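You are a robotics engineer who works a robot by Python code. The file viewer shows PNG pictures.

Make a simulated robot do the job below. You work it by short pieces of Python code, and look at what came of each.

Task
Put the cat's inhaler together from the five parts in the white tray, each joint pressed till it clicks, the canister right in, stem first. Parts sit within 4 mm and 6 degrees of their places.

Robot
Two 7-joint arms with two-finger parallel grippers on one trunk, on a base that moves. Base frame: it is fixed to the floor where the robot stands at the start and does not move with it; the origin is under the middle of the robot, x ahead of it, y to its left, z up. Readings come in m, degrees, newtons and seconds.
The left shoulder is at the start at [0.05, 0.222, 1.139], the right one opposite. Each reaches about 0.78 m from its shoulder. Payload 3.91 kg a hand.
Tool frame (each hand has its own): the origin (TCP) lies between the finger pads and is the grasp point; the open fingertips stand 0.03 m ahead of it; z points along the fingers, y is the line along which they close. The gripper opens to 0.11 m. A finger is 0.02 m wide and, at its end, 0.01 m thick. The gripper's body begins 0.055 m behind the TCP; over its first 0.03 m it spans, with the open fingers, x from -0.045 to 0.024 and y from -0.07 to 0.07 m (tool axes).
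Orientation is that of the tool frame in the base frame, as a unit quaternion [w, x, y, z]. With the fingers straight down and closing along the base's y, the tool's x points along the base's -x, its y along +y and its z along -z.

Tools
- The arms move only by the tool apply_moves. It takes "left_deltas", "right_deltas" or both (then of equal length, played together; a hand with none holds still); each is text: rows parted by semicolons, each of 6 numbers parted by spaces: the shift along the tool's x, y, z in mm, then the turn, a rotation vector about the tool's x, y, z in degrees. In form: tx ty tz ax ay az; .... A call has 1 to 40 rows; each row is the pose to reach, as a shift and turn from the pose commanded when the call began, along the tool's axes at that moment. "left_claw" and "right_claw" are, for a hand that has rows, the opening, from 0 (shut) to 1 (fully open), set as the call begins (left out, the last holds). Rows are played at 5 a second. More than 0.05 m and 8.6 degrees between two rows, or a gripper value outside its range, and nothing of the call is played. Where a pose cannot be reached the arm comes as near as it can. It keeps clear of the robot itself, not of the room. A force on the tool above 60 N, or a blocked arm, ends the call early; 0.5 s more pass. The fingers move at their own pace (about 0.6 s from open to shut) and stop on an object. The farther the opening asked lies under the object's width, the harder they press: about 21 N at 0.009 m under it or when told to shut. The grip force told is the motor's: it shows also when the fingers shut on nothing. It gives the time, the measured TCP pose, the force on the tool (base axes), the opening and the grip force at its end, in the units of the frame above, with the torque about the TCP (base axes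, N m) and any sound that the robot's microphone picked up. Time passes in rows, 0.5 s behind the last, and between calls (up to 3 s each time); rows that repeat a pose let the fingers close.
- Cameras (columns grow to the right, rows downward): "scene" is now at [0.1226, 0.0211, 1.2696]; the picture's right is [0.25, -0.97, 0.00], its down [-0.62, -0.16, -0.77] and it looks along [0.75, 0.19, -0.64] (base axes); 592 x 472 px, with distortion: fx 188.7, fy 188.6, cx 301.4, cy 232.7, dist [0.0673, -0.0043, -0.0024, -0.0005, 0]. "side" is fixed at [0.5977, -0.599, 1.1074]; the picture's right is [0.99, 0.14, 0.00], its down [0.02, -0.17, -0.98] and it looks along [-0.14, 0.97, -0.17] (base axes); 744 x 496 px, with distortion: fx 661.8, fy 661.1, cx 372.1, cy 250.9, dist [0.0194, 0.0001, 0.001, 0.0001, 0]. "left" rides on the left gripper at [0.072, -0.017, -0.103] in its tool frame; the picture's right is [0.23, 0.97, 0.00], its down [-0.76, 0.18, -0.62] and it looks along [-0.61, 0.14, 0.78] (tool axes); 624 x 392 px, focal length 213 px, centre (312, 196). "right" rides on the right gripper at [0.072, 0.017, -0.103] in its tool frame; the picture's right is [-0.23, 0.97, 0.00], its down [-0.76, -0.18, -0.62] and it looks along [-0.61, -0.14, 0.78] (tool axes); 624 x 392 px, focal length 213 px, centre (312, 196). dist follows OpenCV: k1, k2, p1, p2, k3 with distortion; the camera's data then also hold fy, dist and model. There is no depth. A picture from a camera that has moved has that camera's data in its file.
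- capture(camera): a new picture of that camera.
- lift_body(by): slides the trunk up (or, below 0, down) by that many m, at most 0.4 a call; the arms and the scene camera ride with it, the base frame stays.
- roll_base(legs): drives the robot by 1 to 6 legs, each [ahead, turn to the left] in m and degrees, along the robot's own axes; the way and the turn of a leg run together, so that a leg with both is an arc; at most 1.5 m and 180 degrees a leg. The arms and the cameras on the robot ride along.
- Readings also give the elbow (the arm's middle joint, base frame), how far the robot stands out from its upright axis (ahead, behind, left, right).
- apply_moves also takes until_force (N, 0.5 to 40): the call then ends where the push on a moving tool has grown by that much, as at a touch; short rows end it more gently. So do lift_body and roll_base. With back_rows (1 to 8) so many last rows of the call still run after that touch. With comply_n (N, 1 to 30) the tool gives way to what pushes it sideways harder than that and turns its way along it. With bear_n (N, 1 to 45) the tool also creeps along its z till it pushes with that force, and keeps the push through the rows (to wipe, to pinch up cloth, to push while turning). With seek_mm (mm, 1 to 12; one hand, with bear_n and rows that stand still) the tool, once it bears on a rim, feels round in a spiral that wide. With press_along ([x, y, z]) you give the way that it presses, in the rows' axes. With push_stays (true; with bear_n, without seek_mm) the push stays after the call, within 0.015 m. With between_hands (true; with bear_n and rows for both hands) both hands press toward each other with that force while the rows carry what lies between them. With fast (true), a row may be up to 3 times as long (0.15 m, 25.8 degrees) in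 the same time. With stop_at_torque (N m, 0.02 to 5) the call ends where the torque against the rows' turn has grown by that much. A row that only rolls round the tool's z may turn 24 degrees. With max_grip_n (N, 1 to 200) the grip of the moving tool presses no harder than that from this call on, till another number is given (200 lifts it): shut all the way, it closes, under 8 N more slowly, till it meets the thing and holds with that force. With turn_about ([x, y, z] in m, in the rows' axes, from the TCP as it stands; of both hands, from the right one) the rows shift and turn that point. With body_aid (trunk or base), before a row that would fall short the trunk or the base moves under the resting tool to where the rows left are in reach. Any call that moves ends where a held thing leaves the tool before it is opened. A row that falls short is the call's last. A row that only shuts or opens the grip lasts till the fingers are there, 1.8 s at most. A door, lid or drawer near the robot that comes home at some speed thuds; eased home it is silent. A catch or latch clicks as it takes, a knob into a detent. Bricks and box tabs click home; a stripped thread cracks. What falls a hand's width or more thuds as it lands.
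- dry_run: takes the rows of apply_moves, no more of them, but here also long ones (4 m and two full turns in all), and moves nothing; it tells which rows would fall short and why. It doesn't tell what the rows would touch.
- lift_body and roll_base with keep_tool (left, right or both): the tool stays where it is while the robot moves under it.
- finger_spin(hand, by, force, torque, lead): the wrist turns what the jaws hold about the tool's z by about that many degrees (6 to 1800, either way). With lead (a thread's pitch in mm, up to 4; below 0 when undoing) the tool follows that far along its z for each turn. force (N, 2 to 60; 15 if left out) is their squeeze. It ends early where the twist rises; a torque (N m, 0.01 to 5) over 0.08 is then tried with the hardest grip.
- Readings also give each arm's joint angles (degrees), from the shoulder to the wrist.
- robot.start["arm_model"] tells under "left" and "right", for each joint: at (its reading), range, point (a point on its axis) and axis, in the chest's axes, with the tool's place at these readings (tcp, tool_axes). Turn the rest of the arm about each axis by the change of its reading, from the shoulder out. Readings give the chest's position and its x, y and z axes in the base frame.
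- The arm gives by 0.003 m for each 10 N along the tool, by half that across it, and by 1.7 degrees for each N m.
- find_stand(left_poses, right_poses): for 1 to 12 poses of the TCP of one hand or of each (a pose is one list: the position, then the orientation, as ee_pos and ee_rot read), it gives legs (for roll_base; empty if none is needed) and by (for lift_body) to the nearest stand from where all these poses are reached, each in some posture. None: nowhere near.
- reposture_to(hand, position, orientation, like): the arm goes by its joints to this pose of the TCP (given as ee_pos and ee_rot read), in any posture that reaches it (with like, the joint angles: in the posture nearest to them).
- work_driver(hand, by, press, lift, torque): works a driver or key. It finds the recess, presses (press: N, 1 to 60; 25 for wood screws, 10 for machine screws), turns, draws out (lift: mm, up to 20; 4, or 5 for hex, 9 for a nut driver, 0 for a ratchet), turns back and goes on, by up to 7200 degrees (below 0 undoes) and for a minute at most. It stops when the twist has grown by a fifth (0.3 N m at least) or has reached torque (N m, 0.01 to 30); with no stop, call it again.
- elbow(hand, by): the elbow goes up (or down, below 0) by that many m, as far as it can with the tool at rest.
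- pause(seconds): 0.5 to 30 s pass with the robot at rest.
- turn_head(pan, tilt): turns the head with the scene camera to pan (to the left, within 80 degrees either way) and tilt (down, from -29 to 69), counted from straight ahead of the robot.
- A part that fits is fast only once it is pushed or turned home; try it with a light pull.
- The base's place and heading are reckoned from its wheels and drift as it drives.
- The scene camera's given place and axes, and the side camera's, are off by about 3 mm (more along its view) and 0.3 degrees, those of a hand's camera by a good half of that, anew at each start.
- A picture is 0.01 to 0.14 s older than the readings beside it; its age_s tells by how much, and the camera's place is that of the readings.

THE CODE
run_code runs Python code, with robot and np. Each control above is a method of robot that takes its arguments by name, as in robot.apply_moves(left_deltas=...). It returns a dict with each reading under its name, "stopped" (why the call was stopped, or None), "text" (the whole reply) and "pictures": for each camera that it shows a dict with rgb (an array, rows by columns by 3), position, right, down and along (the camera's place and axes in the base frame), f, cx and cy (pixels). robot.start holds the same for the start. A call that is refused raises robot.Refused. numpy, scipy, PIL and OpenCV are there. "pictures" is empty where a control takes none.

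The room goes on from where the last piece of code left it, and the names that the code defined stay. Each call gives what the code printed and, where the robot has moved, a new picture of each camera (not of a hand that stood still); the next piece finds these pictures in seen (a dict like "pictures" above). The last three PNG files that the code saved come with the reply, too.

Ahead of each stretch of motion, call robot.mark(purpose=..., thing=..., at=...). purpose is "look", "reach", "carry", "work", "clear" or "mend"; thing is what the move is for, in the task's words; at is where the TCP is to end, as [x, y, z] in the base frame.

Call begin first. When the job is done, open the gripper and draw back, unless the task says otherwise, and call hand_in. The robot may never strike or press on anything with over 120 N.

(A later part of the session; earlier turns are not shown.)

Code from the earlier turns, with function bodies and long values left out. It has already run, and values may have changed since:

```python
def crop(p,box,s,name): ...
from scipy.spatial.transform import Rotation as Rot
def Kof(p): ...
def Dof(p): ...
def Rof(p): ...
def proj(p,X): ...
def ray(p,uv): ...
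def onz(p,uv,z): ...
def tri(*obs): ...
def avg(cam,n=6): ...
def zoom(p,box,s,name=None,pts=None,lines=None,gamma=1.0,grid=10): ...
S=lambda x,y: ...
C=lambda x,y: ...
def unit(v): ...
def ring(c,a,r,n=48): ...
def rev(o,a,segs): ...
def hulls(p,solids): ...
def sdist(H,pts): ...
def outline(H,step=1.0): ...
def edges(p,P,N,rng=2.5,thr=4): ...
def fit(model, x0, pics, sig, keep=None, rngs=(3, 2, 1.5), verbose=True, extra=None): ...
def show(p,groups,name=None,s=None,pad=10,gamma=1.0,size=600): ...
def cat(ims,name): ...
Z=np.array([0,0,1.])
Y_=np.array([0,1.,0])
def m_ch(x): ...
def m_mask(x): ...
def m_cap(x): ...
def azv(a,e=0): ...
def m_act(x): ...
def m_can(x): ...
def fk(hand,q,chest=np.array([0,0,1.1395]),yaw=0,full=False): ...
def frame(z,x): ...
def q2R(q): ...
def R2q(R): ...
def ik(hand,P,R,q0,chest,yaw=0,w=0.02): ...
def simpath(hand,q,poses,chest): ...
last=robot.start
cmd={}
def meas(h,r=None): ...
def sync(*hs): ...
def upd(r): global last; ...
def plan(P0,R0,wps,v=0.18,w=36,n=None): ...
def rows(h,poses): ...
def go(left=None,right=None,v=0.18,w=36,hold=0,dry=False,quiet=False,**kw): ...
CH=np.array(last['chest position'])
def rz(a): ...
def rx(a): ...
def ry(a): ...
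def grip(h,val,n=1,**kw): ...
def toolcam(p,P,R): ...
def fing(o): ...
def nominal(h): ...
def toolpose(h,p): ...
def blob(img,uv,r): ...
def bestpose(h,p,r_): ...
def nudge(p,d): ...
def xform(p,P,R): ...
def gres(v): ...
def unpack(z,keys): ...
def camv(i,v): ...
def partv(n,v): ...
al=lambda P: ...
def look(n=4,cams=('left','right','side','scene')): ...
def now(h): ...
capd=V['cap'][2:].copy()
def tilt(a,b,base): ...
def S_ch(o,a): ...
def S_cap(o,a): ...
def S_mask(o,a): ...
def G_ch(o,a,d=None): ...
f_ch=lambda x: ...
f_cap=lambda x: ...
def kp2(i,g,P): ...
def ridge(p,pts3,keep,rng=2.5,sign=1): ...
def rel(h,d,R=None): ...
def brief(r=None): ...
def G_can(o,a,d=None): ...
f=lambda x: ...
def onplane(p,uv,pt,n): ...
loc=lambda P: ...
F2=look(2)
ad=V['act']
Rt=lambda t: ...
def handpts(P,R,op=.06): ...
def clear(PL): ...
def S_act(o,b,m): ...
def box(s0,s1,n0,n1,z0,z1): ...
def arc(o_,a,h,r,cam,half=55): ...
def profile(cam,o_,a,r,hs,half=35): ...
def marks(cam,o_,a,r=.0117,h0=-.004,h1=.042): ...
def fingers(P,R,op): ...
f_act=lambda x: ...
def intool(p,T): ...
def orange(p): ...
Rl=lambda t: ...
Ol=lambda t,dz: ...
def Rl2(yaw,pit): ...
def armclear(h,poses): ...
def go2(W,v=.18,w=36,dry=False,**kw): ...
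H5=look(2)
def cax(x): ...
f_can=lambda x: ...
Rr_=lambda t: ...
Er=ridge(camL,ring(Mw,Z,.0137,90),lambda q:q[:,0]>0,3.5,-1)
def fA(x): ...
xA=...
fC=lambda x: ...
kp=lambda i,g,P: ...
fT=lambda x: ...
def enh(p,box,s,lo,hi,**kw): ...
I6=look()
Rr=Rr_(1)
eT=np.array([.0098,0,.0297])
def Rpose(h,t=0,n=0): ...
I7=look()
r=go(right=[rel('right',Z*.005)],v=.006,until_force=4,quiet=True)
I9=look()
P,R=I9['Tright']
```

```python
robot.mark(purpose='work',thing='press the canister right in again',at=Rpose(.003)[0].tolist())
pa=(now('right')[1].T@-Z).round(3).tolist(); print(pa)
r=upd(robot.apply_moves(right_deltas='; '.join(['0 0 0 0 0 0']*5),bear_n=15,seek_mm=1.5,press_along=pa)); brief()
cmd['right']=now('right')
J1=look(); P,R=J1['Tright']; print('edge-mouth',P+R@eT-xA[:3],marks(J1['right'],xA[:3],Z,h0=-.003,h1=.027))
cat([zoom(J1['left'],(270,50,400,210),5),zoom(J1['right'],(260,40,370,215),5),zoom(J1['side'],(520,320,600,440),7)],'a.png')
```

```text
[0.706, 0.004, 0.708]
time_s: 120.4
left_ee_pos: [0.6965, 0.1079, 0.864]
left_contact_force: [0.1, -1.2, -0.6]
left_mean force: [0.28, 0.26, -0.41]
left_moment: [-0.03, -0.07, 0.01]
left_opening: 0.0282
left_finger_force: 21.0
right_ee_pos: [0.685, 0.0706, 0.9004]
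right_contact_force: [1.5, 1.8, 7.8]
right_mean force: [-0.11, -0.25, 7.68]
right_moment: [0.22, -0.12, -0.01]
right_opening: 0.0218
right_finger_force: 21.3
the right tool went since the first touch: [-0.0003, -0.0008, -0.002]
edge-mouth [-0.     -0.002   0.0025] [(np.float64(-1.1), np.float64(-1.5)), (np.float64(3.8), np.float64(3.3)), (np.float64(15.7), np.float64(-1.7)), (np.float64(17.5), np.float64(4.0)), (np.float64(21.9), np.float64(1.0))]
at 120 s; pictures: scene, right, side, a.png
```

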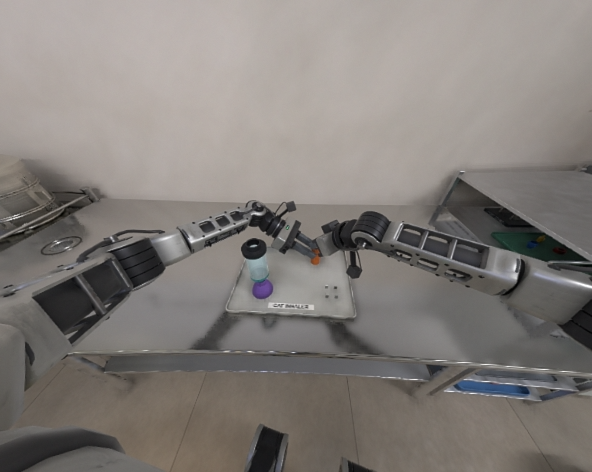

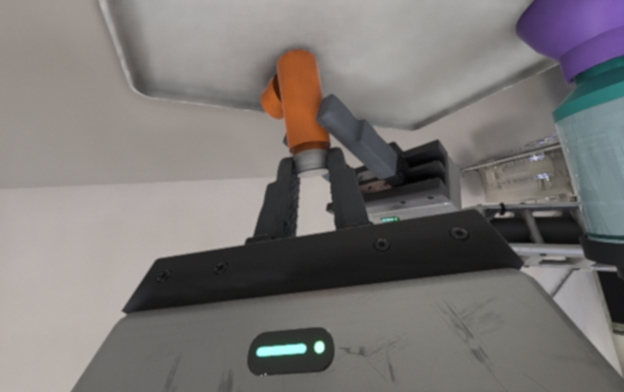

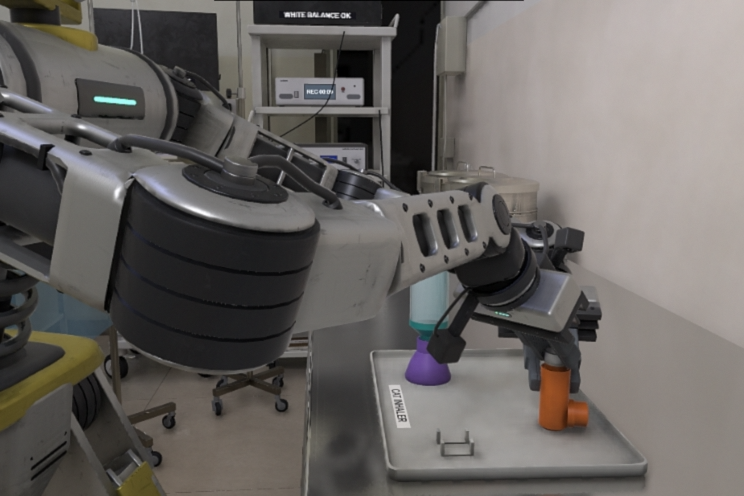

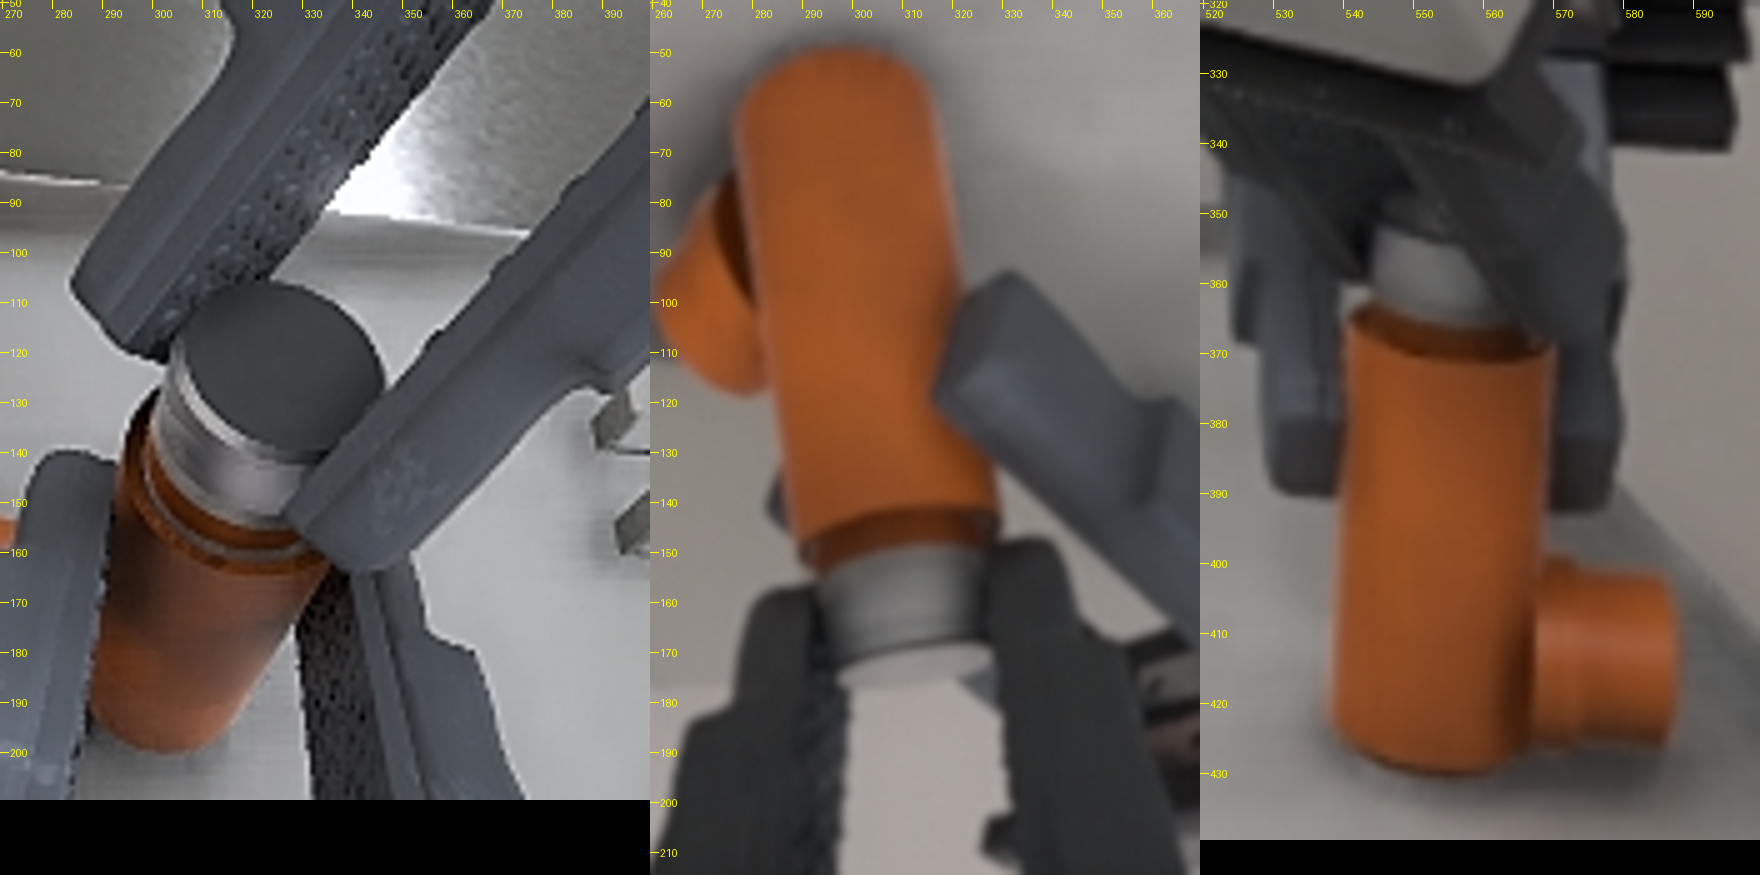

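```python
robot.mark(purpose='clear',thing='let go of the canister',at=[.53,.04,1.04])
r=go(right=[rel('right',Z*.012)],v=.015,right_claw=.034/.11,quiet=True); brief()
J2=look(); cmd['right']=J2['Tright']; cmd['left']=J2['Tleft']
ps=[J2['right'],J2['side'],J2['left']]
kp=lambda i,g,P:[((P[:,0]<300)|(P[:,1]<75))&(P[:,1]<135),P[:,1]>370,(P[:,1]>180)&(P[:,0]>290)][i]
camL=dict(J2['left'],rgb=H5['left']['rgb'])
xA2=fit(fA,xA,ps,[.005]*3+[2,2,3],keep=kp,rngs=(2,1.5),extra=lambda x:2*sdist(hulls(camL,[ring(x[:3],tilt(x[3],x[4],Z),.0137)]),Er))
P,R=J2['Tleft']; b_=tilt(xA2[3],xA2[4],Z); m_=unit(azv(xA2[5])-b_*(azv(xA2[5])@b_))
oT=R.T@(xA2[:3]-b_*ad[6]-P); bT=R.T@b_; mT=R.T@m_; print(oT,bT,mT)
oT=np.array([oT[0],0,oT[2]])
RLi=frame(azv(-80),azv(10)); print('m',RLi@mT,'b',RLi@bT)
x=fit(lambda x:[S_cap(x,Z)],[.555,.205,.9596],[F2['left']],[.003,.003,.0005],keep=lambda i,g,P:P[:,0]>276); PORT=x+Z*capd[3]; print(PORT)
R0=cmd['left'][1]; rv=Rot.from_matrix(RLi@R0.T).as_rotvec(); Rt=lambda t:Rot.from_rotvec(rv*t).as_matrix()@R0
wpL=[(np.array(O)-Rt(t)@oT,Rt(t)) for t,O in ((0,[.696,.10,.835]),(.35,[.70,.17,.95]),(.75,[.66,.205,1.04]),(.97,[.57,.205,1.046]),(1,PORT+Z*(.033+.012)))]
Rw=frame(azv(38,-45),-Z)
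wpR=[rel('right',-azv(50,-45)*.045),([.53,.04,1.04],Rw)]
simpath('left',last['left_joint angles'],[('w',*x) for x in wpL],CH); simpath('right',last['right_joint angles'],[('w',*x) for x in wpR],CH)
pl=[cmd['left']]*3+plan(*cmd['left'],wpL,.11,30); pr=plan(*cmd['right'],wpR,.14,30); pr=pr+[pr[-1]]*(len(pl)-len(pr))
PL={'left':pl,'right':pr}; clear(PL); armclear('left',pl)
print('barrel elevation',np.round([np.degrees(np.arcsin((R@bT)[2])) for P,R in pl]))
print(len(pl),robot.dry_run(left_deltas=rows('left',pl),right_deltas=rows('right',pr))['text'])
cat([zoom(J2['left'],(270,50,400,210),5),show(J2['right'],fA(xA2),size=800,pad=30),show(J2['side'],fA(xA2),size=800,pad=25)],'a.png')
```

```text
right meas-aim mm [ 0.5 -1.  -6. ] deg [-0.65  0.58 -0.97] stopped None
time_s: 123.0
left_ee_pos: [0.6969, 0.1081, 0.8641]
left_contact_force: [0.3, -0.5, 1.0]
left_moment: [-0.05, -0.03, 0.01]
left_opening: 0.0282
left_finger_force: 20.8
right_ee_pos: [0.6859, 0.069, 0.9068]
right_contact_force: [0.2, -0.3, 0.3]
right_moment: [-0.03, -0.02, -0.04]
right_opening: 0.0338
right_finger_force: 0.0
fit [ 0.6961  0.0826  0.8704  0.9503 -0.8526 -1.9704] [(0, 0, 124, 0.42), (1, 0, 158, 0.52), (2, 0, 32, 0.42)]
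[-0.0248  0.0009  0.0429] [ 0.8662 -0.012  -0.4995] [ 0.0075 -0.9993  0.0369]
m [ 0.0138 -0.035  -0.9993] b [ 0.7663  0.6424 -0.012 ]
fit [0.5566 0.2044 0.9602] [(0, 0, 213, 0.12)]
[0.5566 0.2044 0.984 ]
left w [ 59.  36. -65.  63. -55.  67. -83.] err 0.0 elbow [0.43 0.38 1.02]
left w [ 69.  40. -65.  50. -38.  85. -58.] err 0.0 elbow [0.44 0.4  1.06]
left w [ 68.  55. -65.  65. -20.  79. -21.] err 0.0 elbow [0.38 0.46 1.08]
left w [ 54.  77. -64.  96.  -5.  63. -12.] err 0.0 elbow [0.28 0.51 1.1 ]
left w [ 48.  79. -63.  99.  -3.  62. -15.] err 0.0 elbow [0.27 0.51 1.1 ]
right w [  91.   24. -103.   99. -121.   39. -138.] err 0.0 elbow [ 0.49 -0.32  1.14]
right w [ 104.   24.  -94.  130. -123.   69. -101.] err 0.0 elbow [ 0.48 -0.32  1.21]
hands [0.01  0.019 0.038 0.057 0.071 0.089 0.112 0.134 0.15  0.163 0.17  0.17  0.17  0.17  0.172 0.176 0.181 0.182 0.178 0.17  0.161 0.15  0.144 0.142 0.142]
left stack [ 0.048  0.048  0.048  0.049  0.049  0.05   0.051  0.054  0.059  0.065  0.075  0.085  0.093  0.095  0.099  0.104  0.111  0.105  0.089  0.067  0.045  0.024
  0.009 -0.    -0.003] low 0.84
right stack [0.103 0.106 0.109 0.111 0.102 0.094 0.089 0.091 0.095 0.1   0.102 0.102 0.102 0.102 0.102 0.102 0.102 0.102 0.102 0.102 0.102 0.102 0.102 0.102 0.102] low 0.882
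left forearm-stack [0.039 0.039 0.039 0.041 0.047 0.058 0.07  0.083 0.094 0.105 0.115 0.125 0.134 0.143 0.152 0.161 0.17  0.177 0.182 0.182 0.178 0.172 0.169 0.167 0.167] [ 48.  79. -62.  99.  -3.  62. -15.]
barrel elevation [89. 89. 89. 89. 88. 86. 82. 76. 71. 66. 61. 55. 50. 44. 38. 33. 27. 22. 17. 13.  8.  4.  1. -0. -1.]
25 every row is in reach
at 123 s; pictures: scene, right, side, a.png
```

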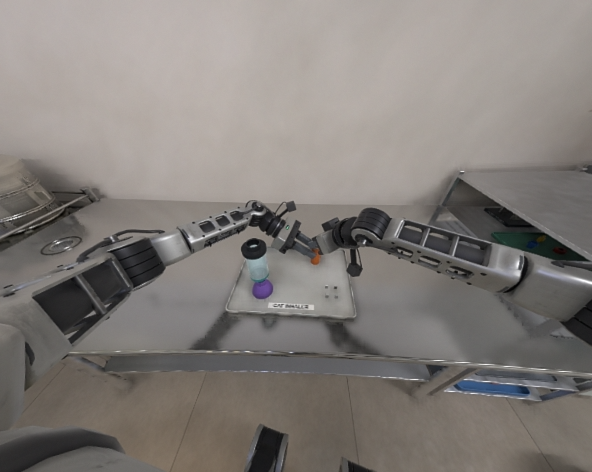

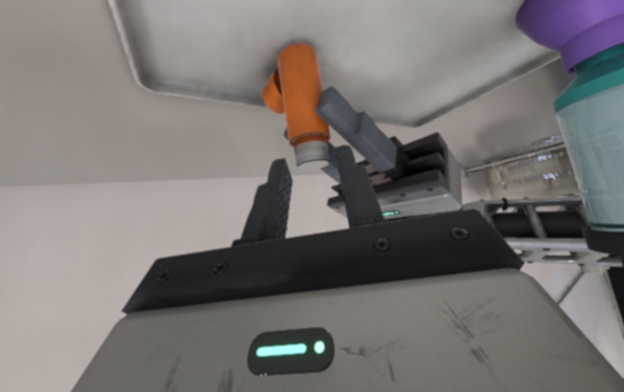

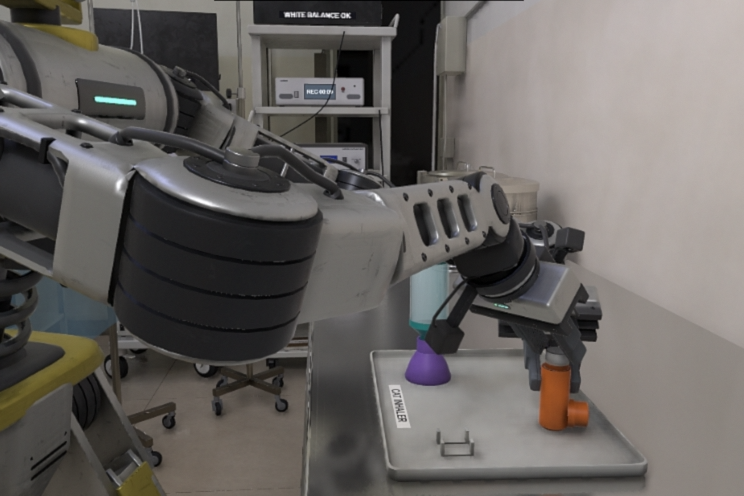

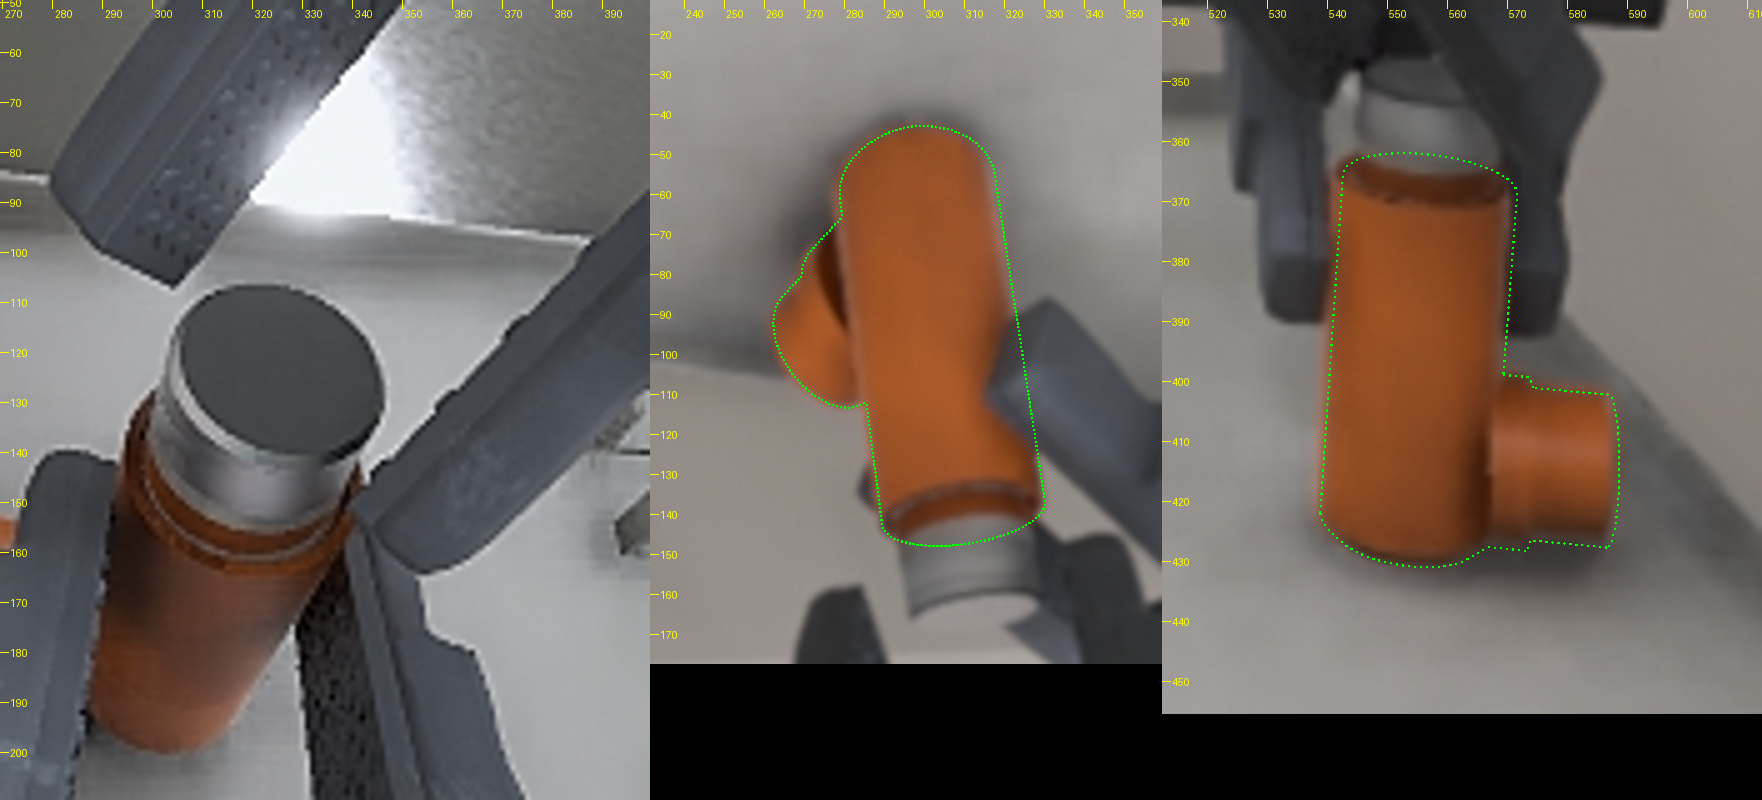

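```python
xA[:3]=[.6954,.0828,.8705]
robot.mark(purpose='work',thing='press the canister home firmly',at=Rpose(.017)[0].tolist())
r=go(right=[Rpose(.0225,-.001)],v=.04,quiet=True)
P,R=now('right'); print('edge-mouth',P+R@eT-xA[:3])
if (P+R@eT-xA[:3])[2]>.020:
    r=go(right=[Rpose(.020,-.001)],v=.01,right_claw=0,quiet=True)
    r=go(right=[Rpose(-.008,-.0035)],v=.009,until_force=39,quiet=True); brief()
    if r['stopped']: cmd['right']=(now('right')[0],Rr)
J3=look(); P,R=J3['Tright']; print('edge-mouth',P+R@eT-xA[:3],marks(J3['right'],xA[:3],Z,h0=-.003,h1=.022))
cat([zoom(J3['left'],(270,50,400,210),5),zoom(J3['right'],(260,40,370,215),5),zoom(J3['side'],(520,320,600,440),7)],'a.png')
```

```text
right meas-aim mm [-1.5 -0.1  0.4] deg [-0.24  0.13 -0.11] stopped None
edge-mouth [-0.0016 -0.0009  0.023 ]
right meas-aim mm [0.2 2.2 1.8] deg [-0.15  0.18 -0.07] stopped None
right meas-aim mm [-0.1  2.8 23.1] deg [ 2.16 -2.01  0.48] stopped None
time_s: 129.2
left_ee_pos: [0.6937, 0.1085, 0.863]
left_contact_force: [2.8, 0.0, -3.7]
left_moment: [-0.08, -0.1, 0.09]
left_opening: 0.0282
left_finger_force: 20.7
right_ee_pos: [0.684, 0.0721, 0.9135]
right_contact_force: [-0.8, -1.7, 34.6]
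right_moment: [0.35, -0.35, 0.01]
right_opening: 0.0
right_finger_force: 16.0
edge-mouth [-0.0016  0.0007  0.0161] [(np.float64(-1.3), np.float64(-2.3)), (np.float64(2.8), np.float64(5.3)), (np.float64(6.1), np.float64(-1.6)), (np.float64(16.7), np.float64(-3.5))]
at 129 s; pictures: scene, right, side, a.png
```

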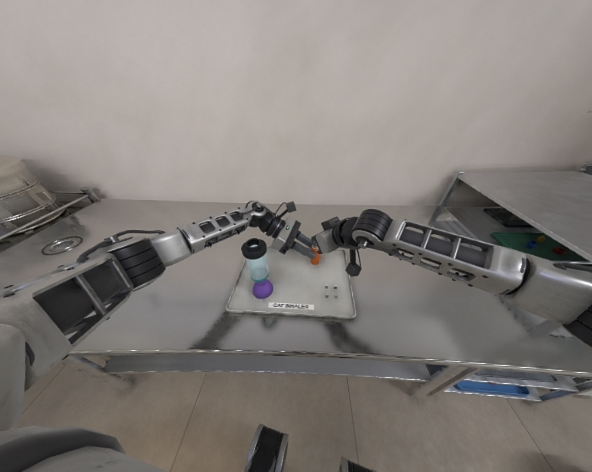

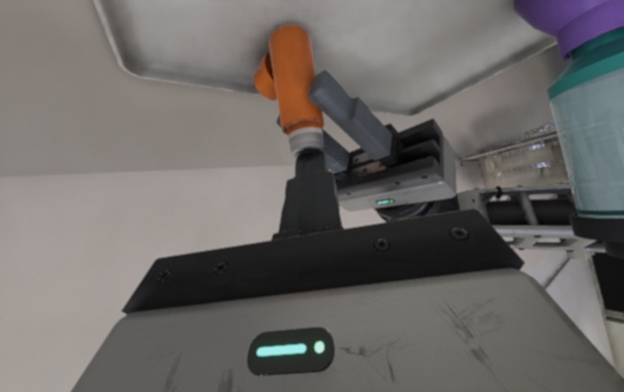

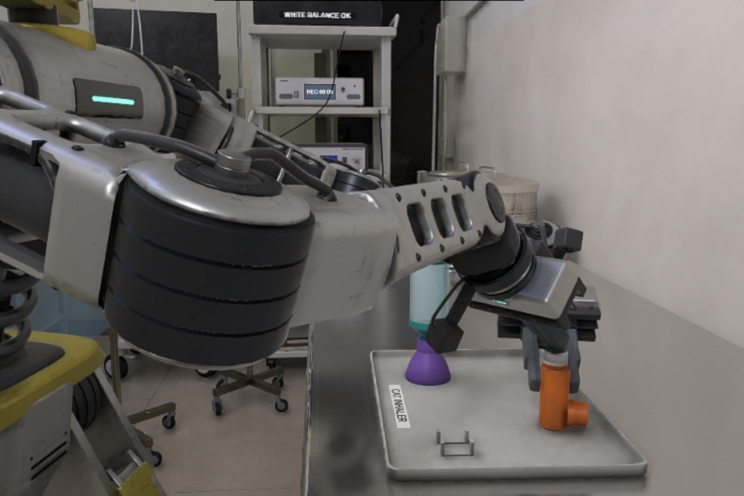

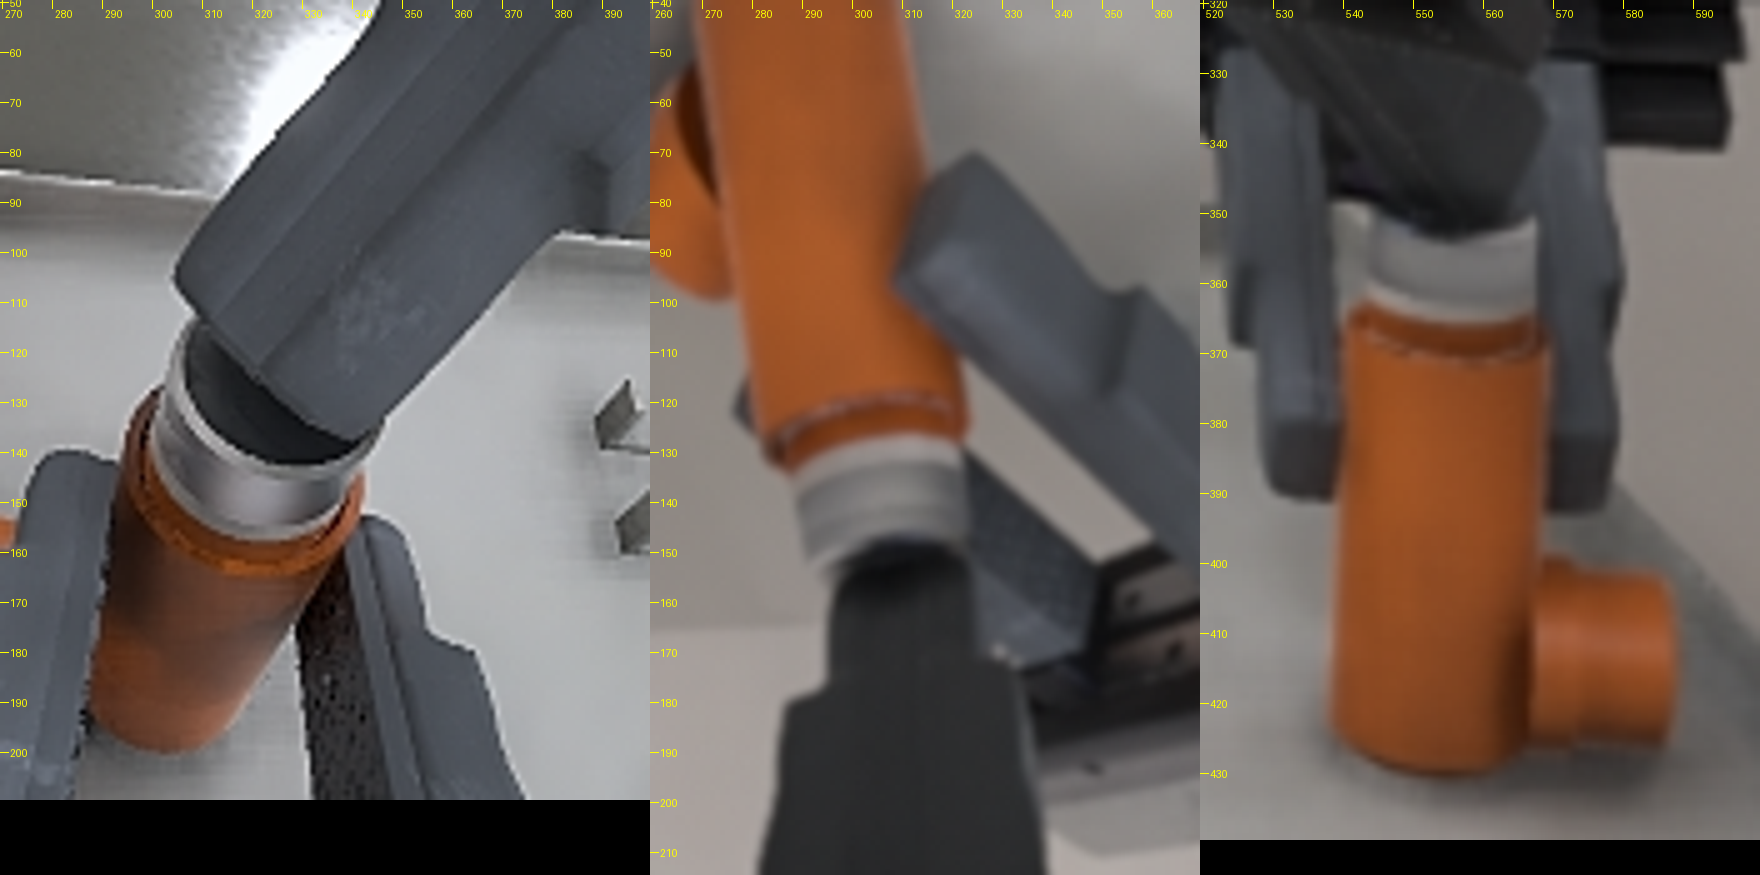

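```python
wpR=[Rpose(.032,-.002),([.53,.04,1.04],Rw)]
RLi=frame(azv(-80,-.7),azv(10,.7))
R0=cmd['left'][1]; rv=Rot.from_matrix(RLi@R0.T).as_rotvec(); Rt=lambda t:Rot.from_rotvec(rv*t).as_matrix()@R0
wpL=[(np.array(O)-Rt(t)@oT,Rt(t)) for t,O in ((0,[.696,.087,.84]),(.35,[.70,.17,.95]),(.72,[.66,.205,1.045]),(.95,[.567,.205,1.052]),(1,PORT+Z*(.033+.013)))]
pl=[cmd['left']]*4+plan(*cmd['left'],wpL,.09,30); pr=plan(*cmd['right'],wpR,.10,30); pr=pr+[pr[-1]]*(len(pl)-len(pr))
clear({'left':pl,'right':pr})
print('tip',np.array([P+R@(oT+[0,-.033,0])-PORT for P,R in pl[-8:]]).round(3).tolist())
a=dict(left_deltas=rows('left',pl),right_deltas=rows('right',pr)); t=robot.dry_run(**a)['text']; print(len(pl),t)
if 'every row' in t:
    robot.mark(purpose='carry',thing='actuator mouthpiece into the end cap',at=(pl[-1][0]-Z*.024).tolist())
    r=upd(robot.apply_moves(**a)); print(r['text'])
    cmd['left'],cmd['right']=(pl[-1],pr[-1]) if not r['stopped'] else (now('left'),now('right'))
K1=look(); P,R=K1['Tleft']; print(P-pl[-1][0])
ACT=[S_act(P+R@oT,R@bT,R@-Y_)]; CAP=[S_cap(PORT-Z*capd[3],Z)]
cat([show(K1[c],ACT+CAP,size=750,pad=22) for c in ('side','left')],'a.png')
cat([show(K1[c],ACT+CAP,size=750,pad=12) for c in ('scene','right')],'b.png')
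```

```text
hands [0.009 0.007 0.015 0.026 0.033 0.04  0.048 0.065 0.087 0.101 0.118 0.138 0.157 0.167 0.17  0.169 0.169 0.172 0.178 0.182 0.181 0.176 0.169 0.162 0.152 0.146
 0.143 0.142 0.142]
left stack [ 0.048  0.048  0.048  0.048  0.049  0.049  0.05   0.051  0.053  0.054  0.057  0.062  0.069  0.078  0.088  0.094  0.096  0.102  0.109  0.113  0.101  0.085
  0.067  0.05   0.034  0.019  0.008  0.    -0.002] low 0.84
right stack [0.1   0.1   0.099 0.097 0.096 0.096 0.09  0.085 0.082 0.081 0.084 0.089 0.096 0.1   0.102 0.102 0.102 0.102 0.102 0.102 0.102 0.102 0.102 0.102 0.102 0.102
 0.102 0.102 0.102] low 0.865
tip [[0.088, 0.004, 0.032], [0.068, 0.004, 0.033], [0.049, 0.003, 0.033], [0.031, 0.002, 0.033], [0.016, 0.002, 0.028], [0.006, 0.001, 0.022], [0.002, 0.001, 0.015], [0.0, 0.0, 0.013]]
29 every row is in reach
time_s: 135.5
left_ee_pos: [0.5724, 0.2504, 1.0294]
left_ee_rot: [0.699, 0.71, 0.058, 0.067]
left_contact_force: [-0.4, -1.1, -0.6]
left_moment: [0.01, -0.04, 0.0]
left_opening: 0.0282
left_finger_force: 20.3
left_joint angles: [43.2, 78.8, -56.5, 99.6, -5.2, 61.0, -13.0]
left_elbow: [0.2666, 0.5131, 1.0899]
right_ee_pos: [0.5302, 0.041, 1.0389]
right_ee_rot: [0.361, -0.301, 0.874, 0.127]
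right_contact_force: [0.4, 0.1, 0.4]
right_moment: [0.01, 0.03, 0.03]
right_opening: 0.0
right_finger_force: 16.7
right_joint angles: [83.1, 22.3, -75.8, 130.3, -129.1, 85.1, -113.5]
right_elbow: [0.4898, -0.3137, 1.108]
left joints allow a turn about the tool's z of: [200.0, -190.0]
right joints allow a turn about the tool's z of: [320.0, -150.0]
trunk travel left (down, up): [-0.38, 0.103]
robot x, y, heading: [0.1564, 0.0037, -0.2]
stands out: [0.494, 0.293, 0.571, 0.381]
chest position: [0.1593, 0.0023, 1.1381]
chest axes: [[1.0, 0.0009, 0.0], [-0.0009, 1.0, 0.0], [0.0, 0.0, 1.0]]
head pan, tilt: [14.3, 39.6]
[-0.0006  0.0002 -0.0013]
at 135 s; pictures: scene, right, left, side, a.png, b.png
```

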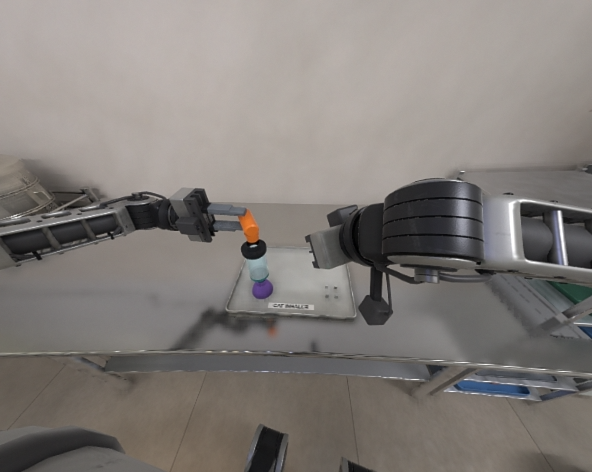

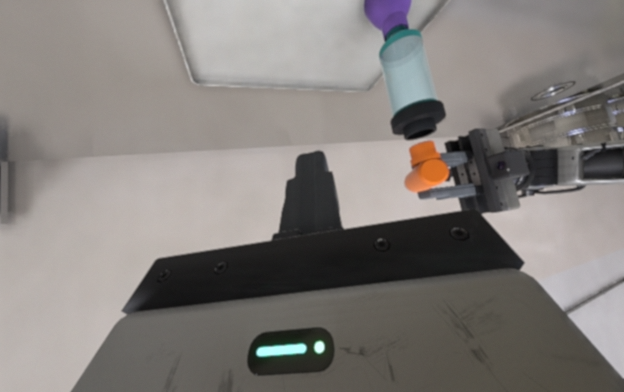

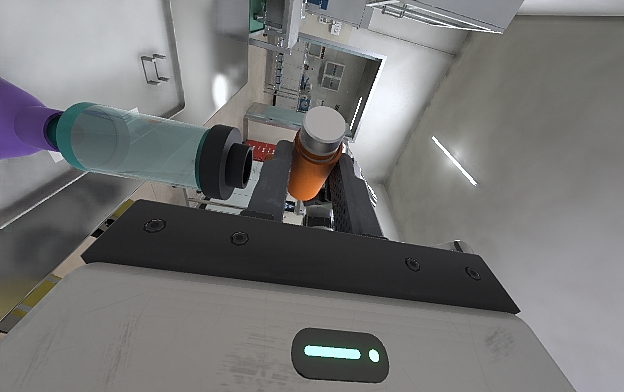

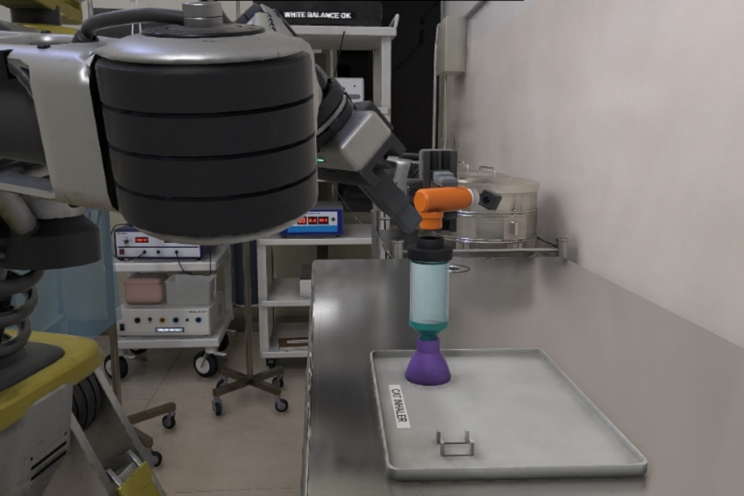

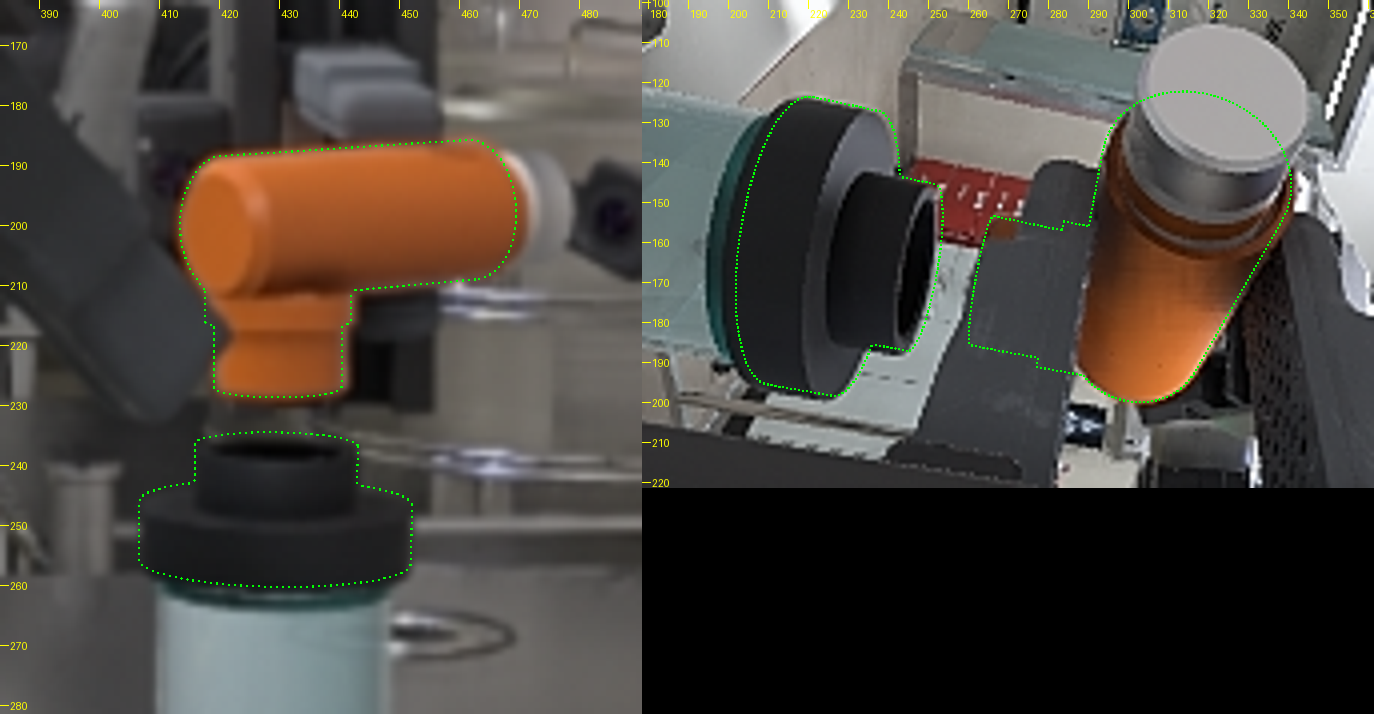

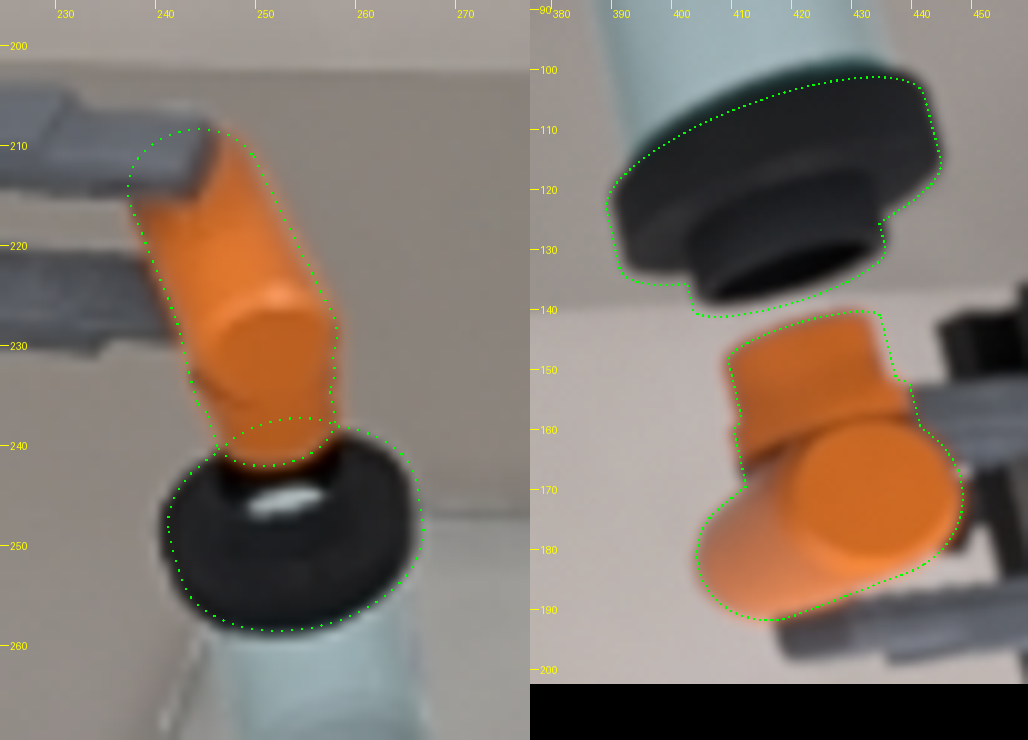

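```python
def fB(x):
    m=tilt(x[3],x[4],-Z); b=unit(azv(x[5])-m*(azv(x[5])@m)); return [S_act(x[:3]-m*ad[10],b,m)]
ps=[K1['side'],K1['right'],K1['scene'],K1['left']]
kA=lambda i,g,P:[~((P[:,0]<424)&(P[:,1]>208)&(P[:,1]<226))&(P[:,0]<462),~((P[:,0]<412)&(P[:,1]>167)),(P[:,1]>216),(P[:,1]>172)&(P[:,0]>290)][i]
xB=fit(fB,np.r_[P+R@(oT+[0,-.033,0]),0,0,40],ps,[.005]*3+[2,2,3],keep=kA,rngs=(2.5,1.5))
kK=lambda i,g,P:[(P[:,1]>239)&(P[:,1]<257),(P[:,1]>122)|(P[:,0]>438),(P[:,1]>241)&((P[:,1]<256)),P[:,0]>215][i]
fK=lambda x:[S_cap(x-Z*capd[3],Z)]
xK=fit(fK,PORT,ps,[.005]*3,keep=kK,rngs=(2.5,1.5)); print('tip-port',(xB[:3]-xK)*1000)
A_=[];b_=[]
for i,p in enumerate(ps):
    n=unit(np.cross(Z,xK-p['position']))
    a=fit(lambda x:fB(np.r_[xB[:3]+n*x[0]+Z*x[1],xB[3:]]),[0,0],[p],[.005]*2,keep=lambda j,g,P:kA(i,g,P)&[P[:,0]<445,P[:,1]<175,P[:,1]>226,P[:,0]>0][i],verbose=False,rngs=(2,1.5))
    b=fit(lambda x:fK(xK+n*x[0]+Z*x[1]),[0,0],[p],[.005]*2,keep=lambda j,g,P:kK(i,g,P),verbose=False,rngs=(2,1.5))
    dd=((xB[:3]-xK)@n+a[0]-b[0])*1000; print(n,round(dd,2),'gap',round((xB[2]-xK[2]+a[1]-b[1])*1000,1)); A_.append(n[:2]); b_.append(dd)
off=np.linalg.lstsq(np.array(A_),np.array(b_),rcond=None)[0]; print(off)
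cat([show(p,fB(xB)+fK(xK),size=650,pad=8) for p in ps[:3]],'a.png')
```

```text
fit [ 0.5577  0.2038  0.9956  2.6199 -1.864  41.0873] [(0, 0, 123, 0.29), (1, 0, 122, 0.42), (2, 0, 65, 0.19), (3, 0, 55, 0.6)]
fit [0.5564 0.2057 0.9828] [(0, 0, 49, 0.32), (1, 0, 101, 0.59), (2, 0, 35, 0.22), (3, 0, 123, 0.45)]
tip-port [ 1.3363 -1.8698 12.7522]
[-0.9986 -0.0522  0.    ] -0.87 gap 12.6
[-0.8623  0.5063  0.    ] -2.24 gap 13.4
[-0.5517  0.834   0.    ] -3.11 gap 11.8
[ 0.9181 -0.3964  0.    ] 1.97 gap 13.0
[ 0.9321 -2.9976]
at 135 s; pictures: a.png
```

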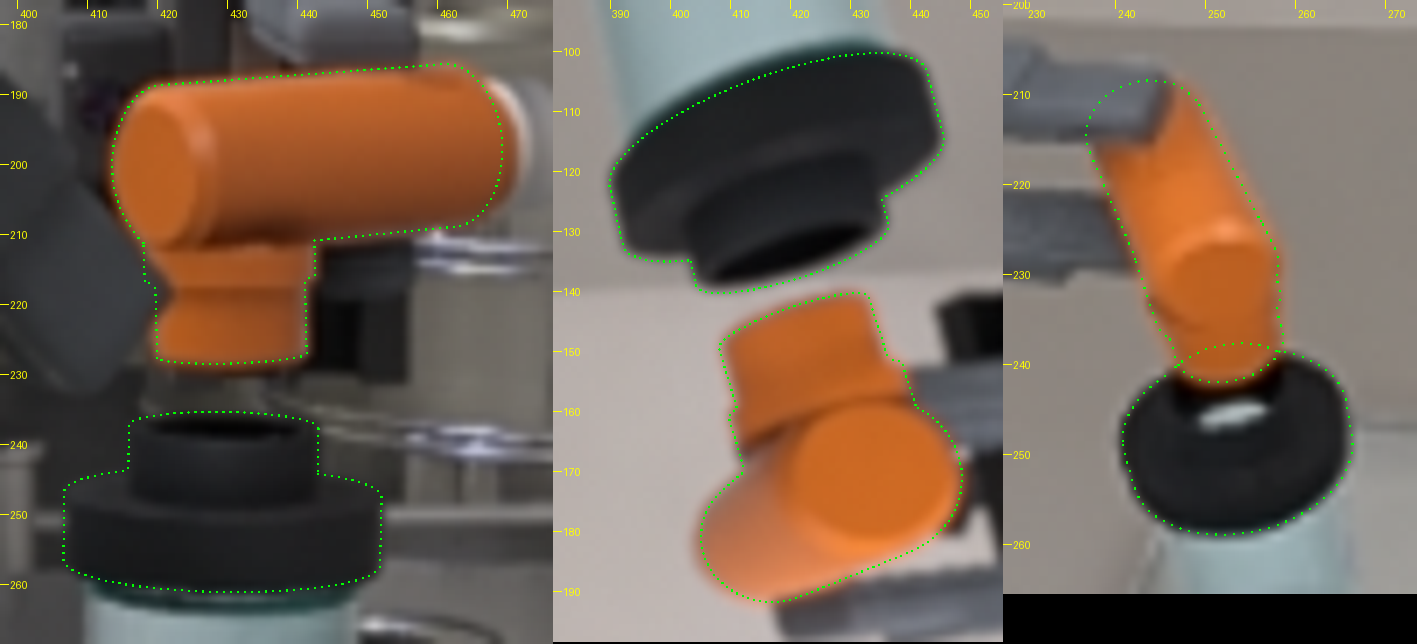

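```python
m_=tilt(xB[3],xB[4],-Z); rv=np.cross(m_,-Z)*.75; Rc=Rot.from_rotvec(rv).as_matrix(); print(np.degrees(rv))
tip=xB[:3]; Pn=tip+Rc@(K1['Tleft'][0]-tip)-K1['Tleft'][0]
r=go(left=[rel('left',Pn+[-.001,.0026,-.009],Rc)],v=.015,w=5,quiet=True); brief()
K2=look(); dP=K2['Tleft'][0]-K1['Tleft'][0]; print(dP,Pn)
ps=[K2['side'],K2['right'],K2['scene'],K2['left']]
xB2=np.r_[tip+[-.001,.0026,-.009],xB[3:5]*.25,xB[5]]
def outside(p,g,P,d=1.5): return sdist(hulls(p,g),P)>d
kA=lambda i,g,P:[~((P[:,0]<424)&(P[:,1]>200)&(P[:,1]<228))&(P[:,0]<462),~((P[:,0]<411)&(P[:,1]>158)),(P[:,1]>220),(P[:,1]>172)&(P[:,0]>290)][i]
xB2=fit(fB,xB2,ps,[.005]*3+[2,2,3],keep=kA,rngs=(2.5,1.5))
kK2=lambda i,g,P:(kK(i,g,P) if i<3 else P[:,0]>226)&outside(ps[i],fB(xB2)[0],P)
xK2=fit(fK,xK,ps,[.005]*3,keep=kK2,rngs=(2.5,1.5)); print('tip-port',(xB2[:3]-xK2)*1000)
A_=[];b_=[]
for i,p in enumerate(ps):
    n=unit(np.cross(Z,xK-p['position']))
    a=fit(lambda x:fB(np.r_[xB2[:3]+n*x[0]+Z*x[1],xB2[3:]]),[0,0],[p],[.005]*2,keep=lambda j,g,P:kA(i,g,P)&[P[:,0]<445,P[:,1]<166,P[:,1]>230,P[:,0]>0][i],verbose=False,rngs=(2,1.5))
    b=fit(lambda x:fK(xK2+n*x[0]+Z*x[1]),[0,0],[p],[.005]*2,keep=lambda j,g,P:kK2(i,g,P),verbose=False,rngs=(2,1.5))
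    dd=((xB2[:3]-xK2)@n+a[0]-b[0])*1000; print(n,round(dd,2),'gap',round((xB2[2]-xK2[2]+a[1]-b[1])*1000,1)); A_.append(n[:2]); b_.append(dd)
off=np.linalg.lstsq(np.array(A_),np.array(b_),rcond=None)[0]; print(off)
cat([show(p,fB(xB2)+fK(xK2),size=650,pad=8) for p in ps[:3]],'a.png')
```

```text
[ 1.3958  1.9618 -0.    ]
left meas-aim mm [-2.2  1.1 -1.6] deg [-0.22  0.08  0.26] stopped None
time_s: 137.2
left_ee_pos: [0.5715, 0.2538, 1.0209]
left_contact_force: [0.4, -0.3, -0.7]
left_moment: [0.02, 0.02, 0.0]
left_opening: 0.0282
left_finger_force: 21.1
right_ee_pos: [0.5302, 0.041, 1.0389]
right_contact_force: [-0.8, -0.2, 0.1]
right_moment: [0.02, 0.0, 0.01]
right_opening: 0.0
right_finger_force: 16.1
[-0.0007  0.0029 -0.0081] [ 0.0012 -0.0008  0.0006]
fit [ 0.5552  0.207   0.9873  0.2686 -0.5436 41.1815] [(0, 0, 117, 0.32), (1, 0, 126, 0.43), (2, 0, 55, 0.19), (3, 0, 54, 0.6)]
fit [0.5568 0.2063 0.9827] [(0, 0, 48, 0.13), (1, 0, 72, 0.37), (2, 0, 34, 0.13), (3, 0, 113, 0.39)]
tip-port [-1.5392  0.6996  4.5532]
[-0.9986 -0.0522  0.    ] 1.4 gap 4.3
[-0.8624  0.5063  0.    ] 1.48 gap 4.4
[-0.5517  0.834   0.    ] 1.07 gap 2.0
[ 0.9234 -0.3838  0.    ] -1.68 gap 4.9
[-1.5128  0.3648]
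at 137 s; pictures: scene, left, side, a.png
```

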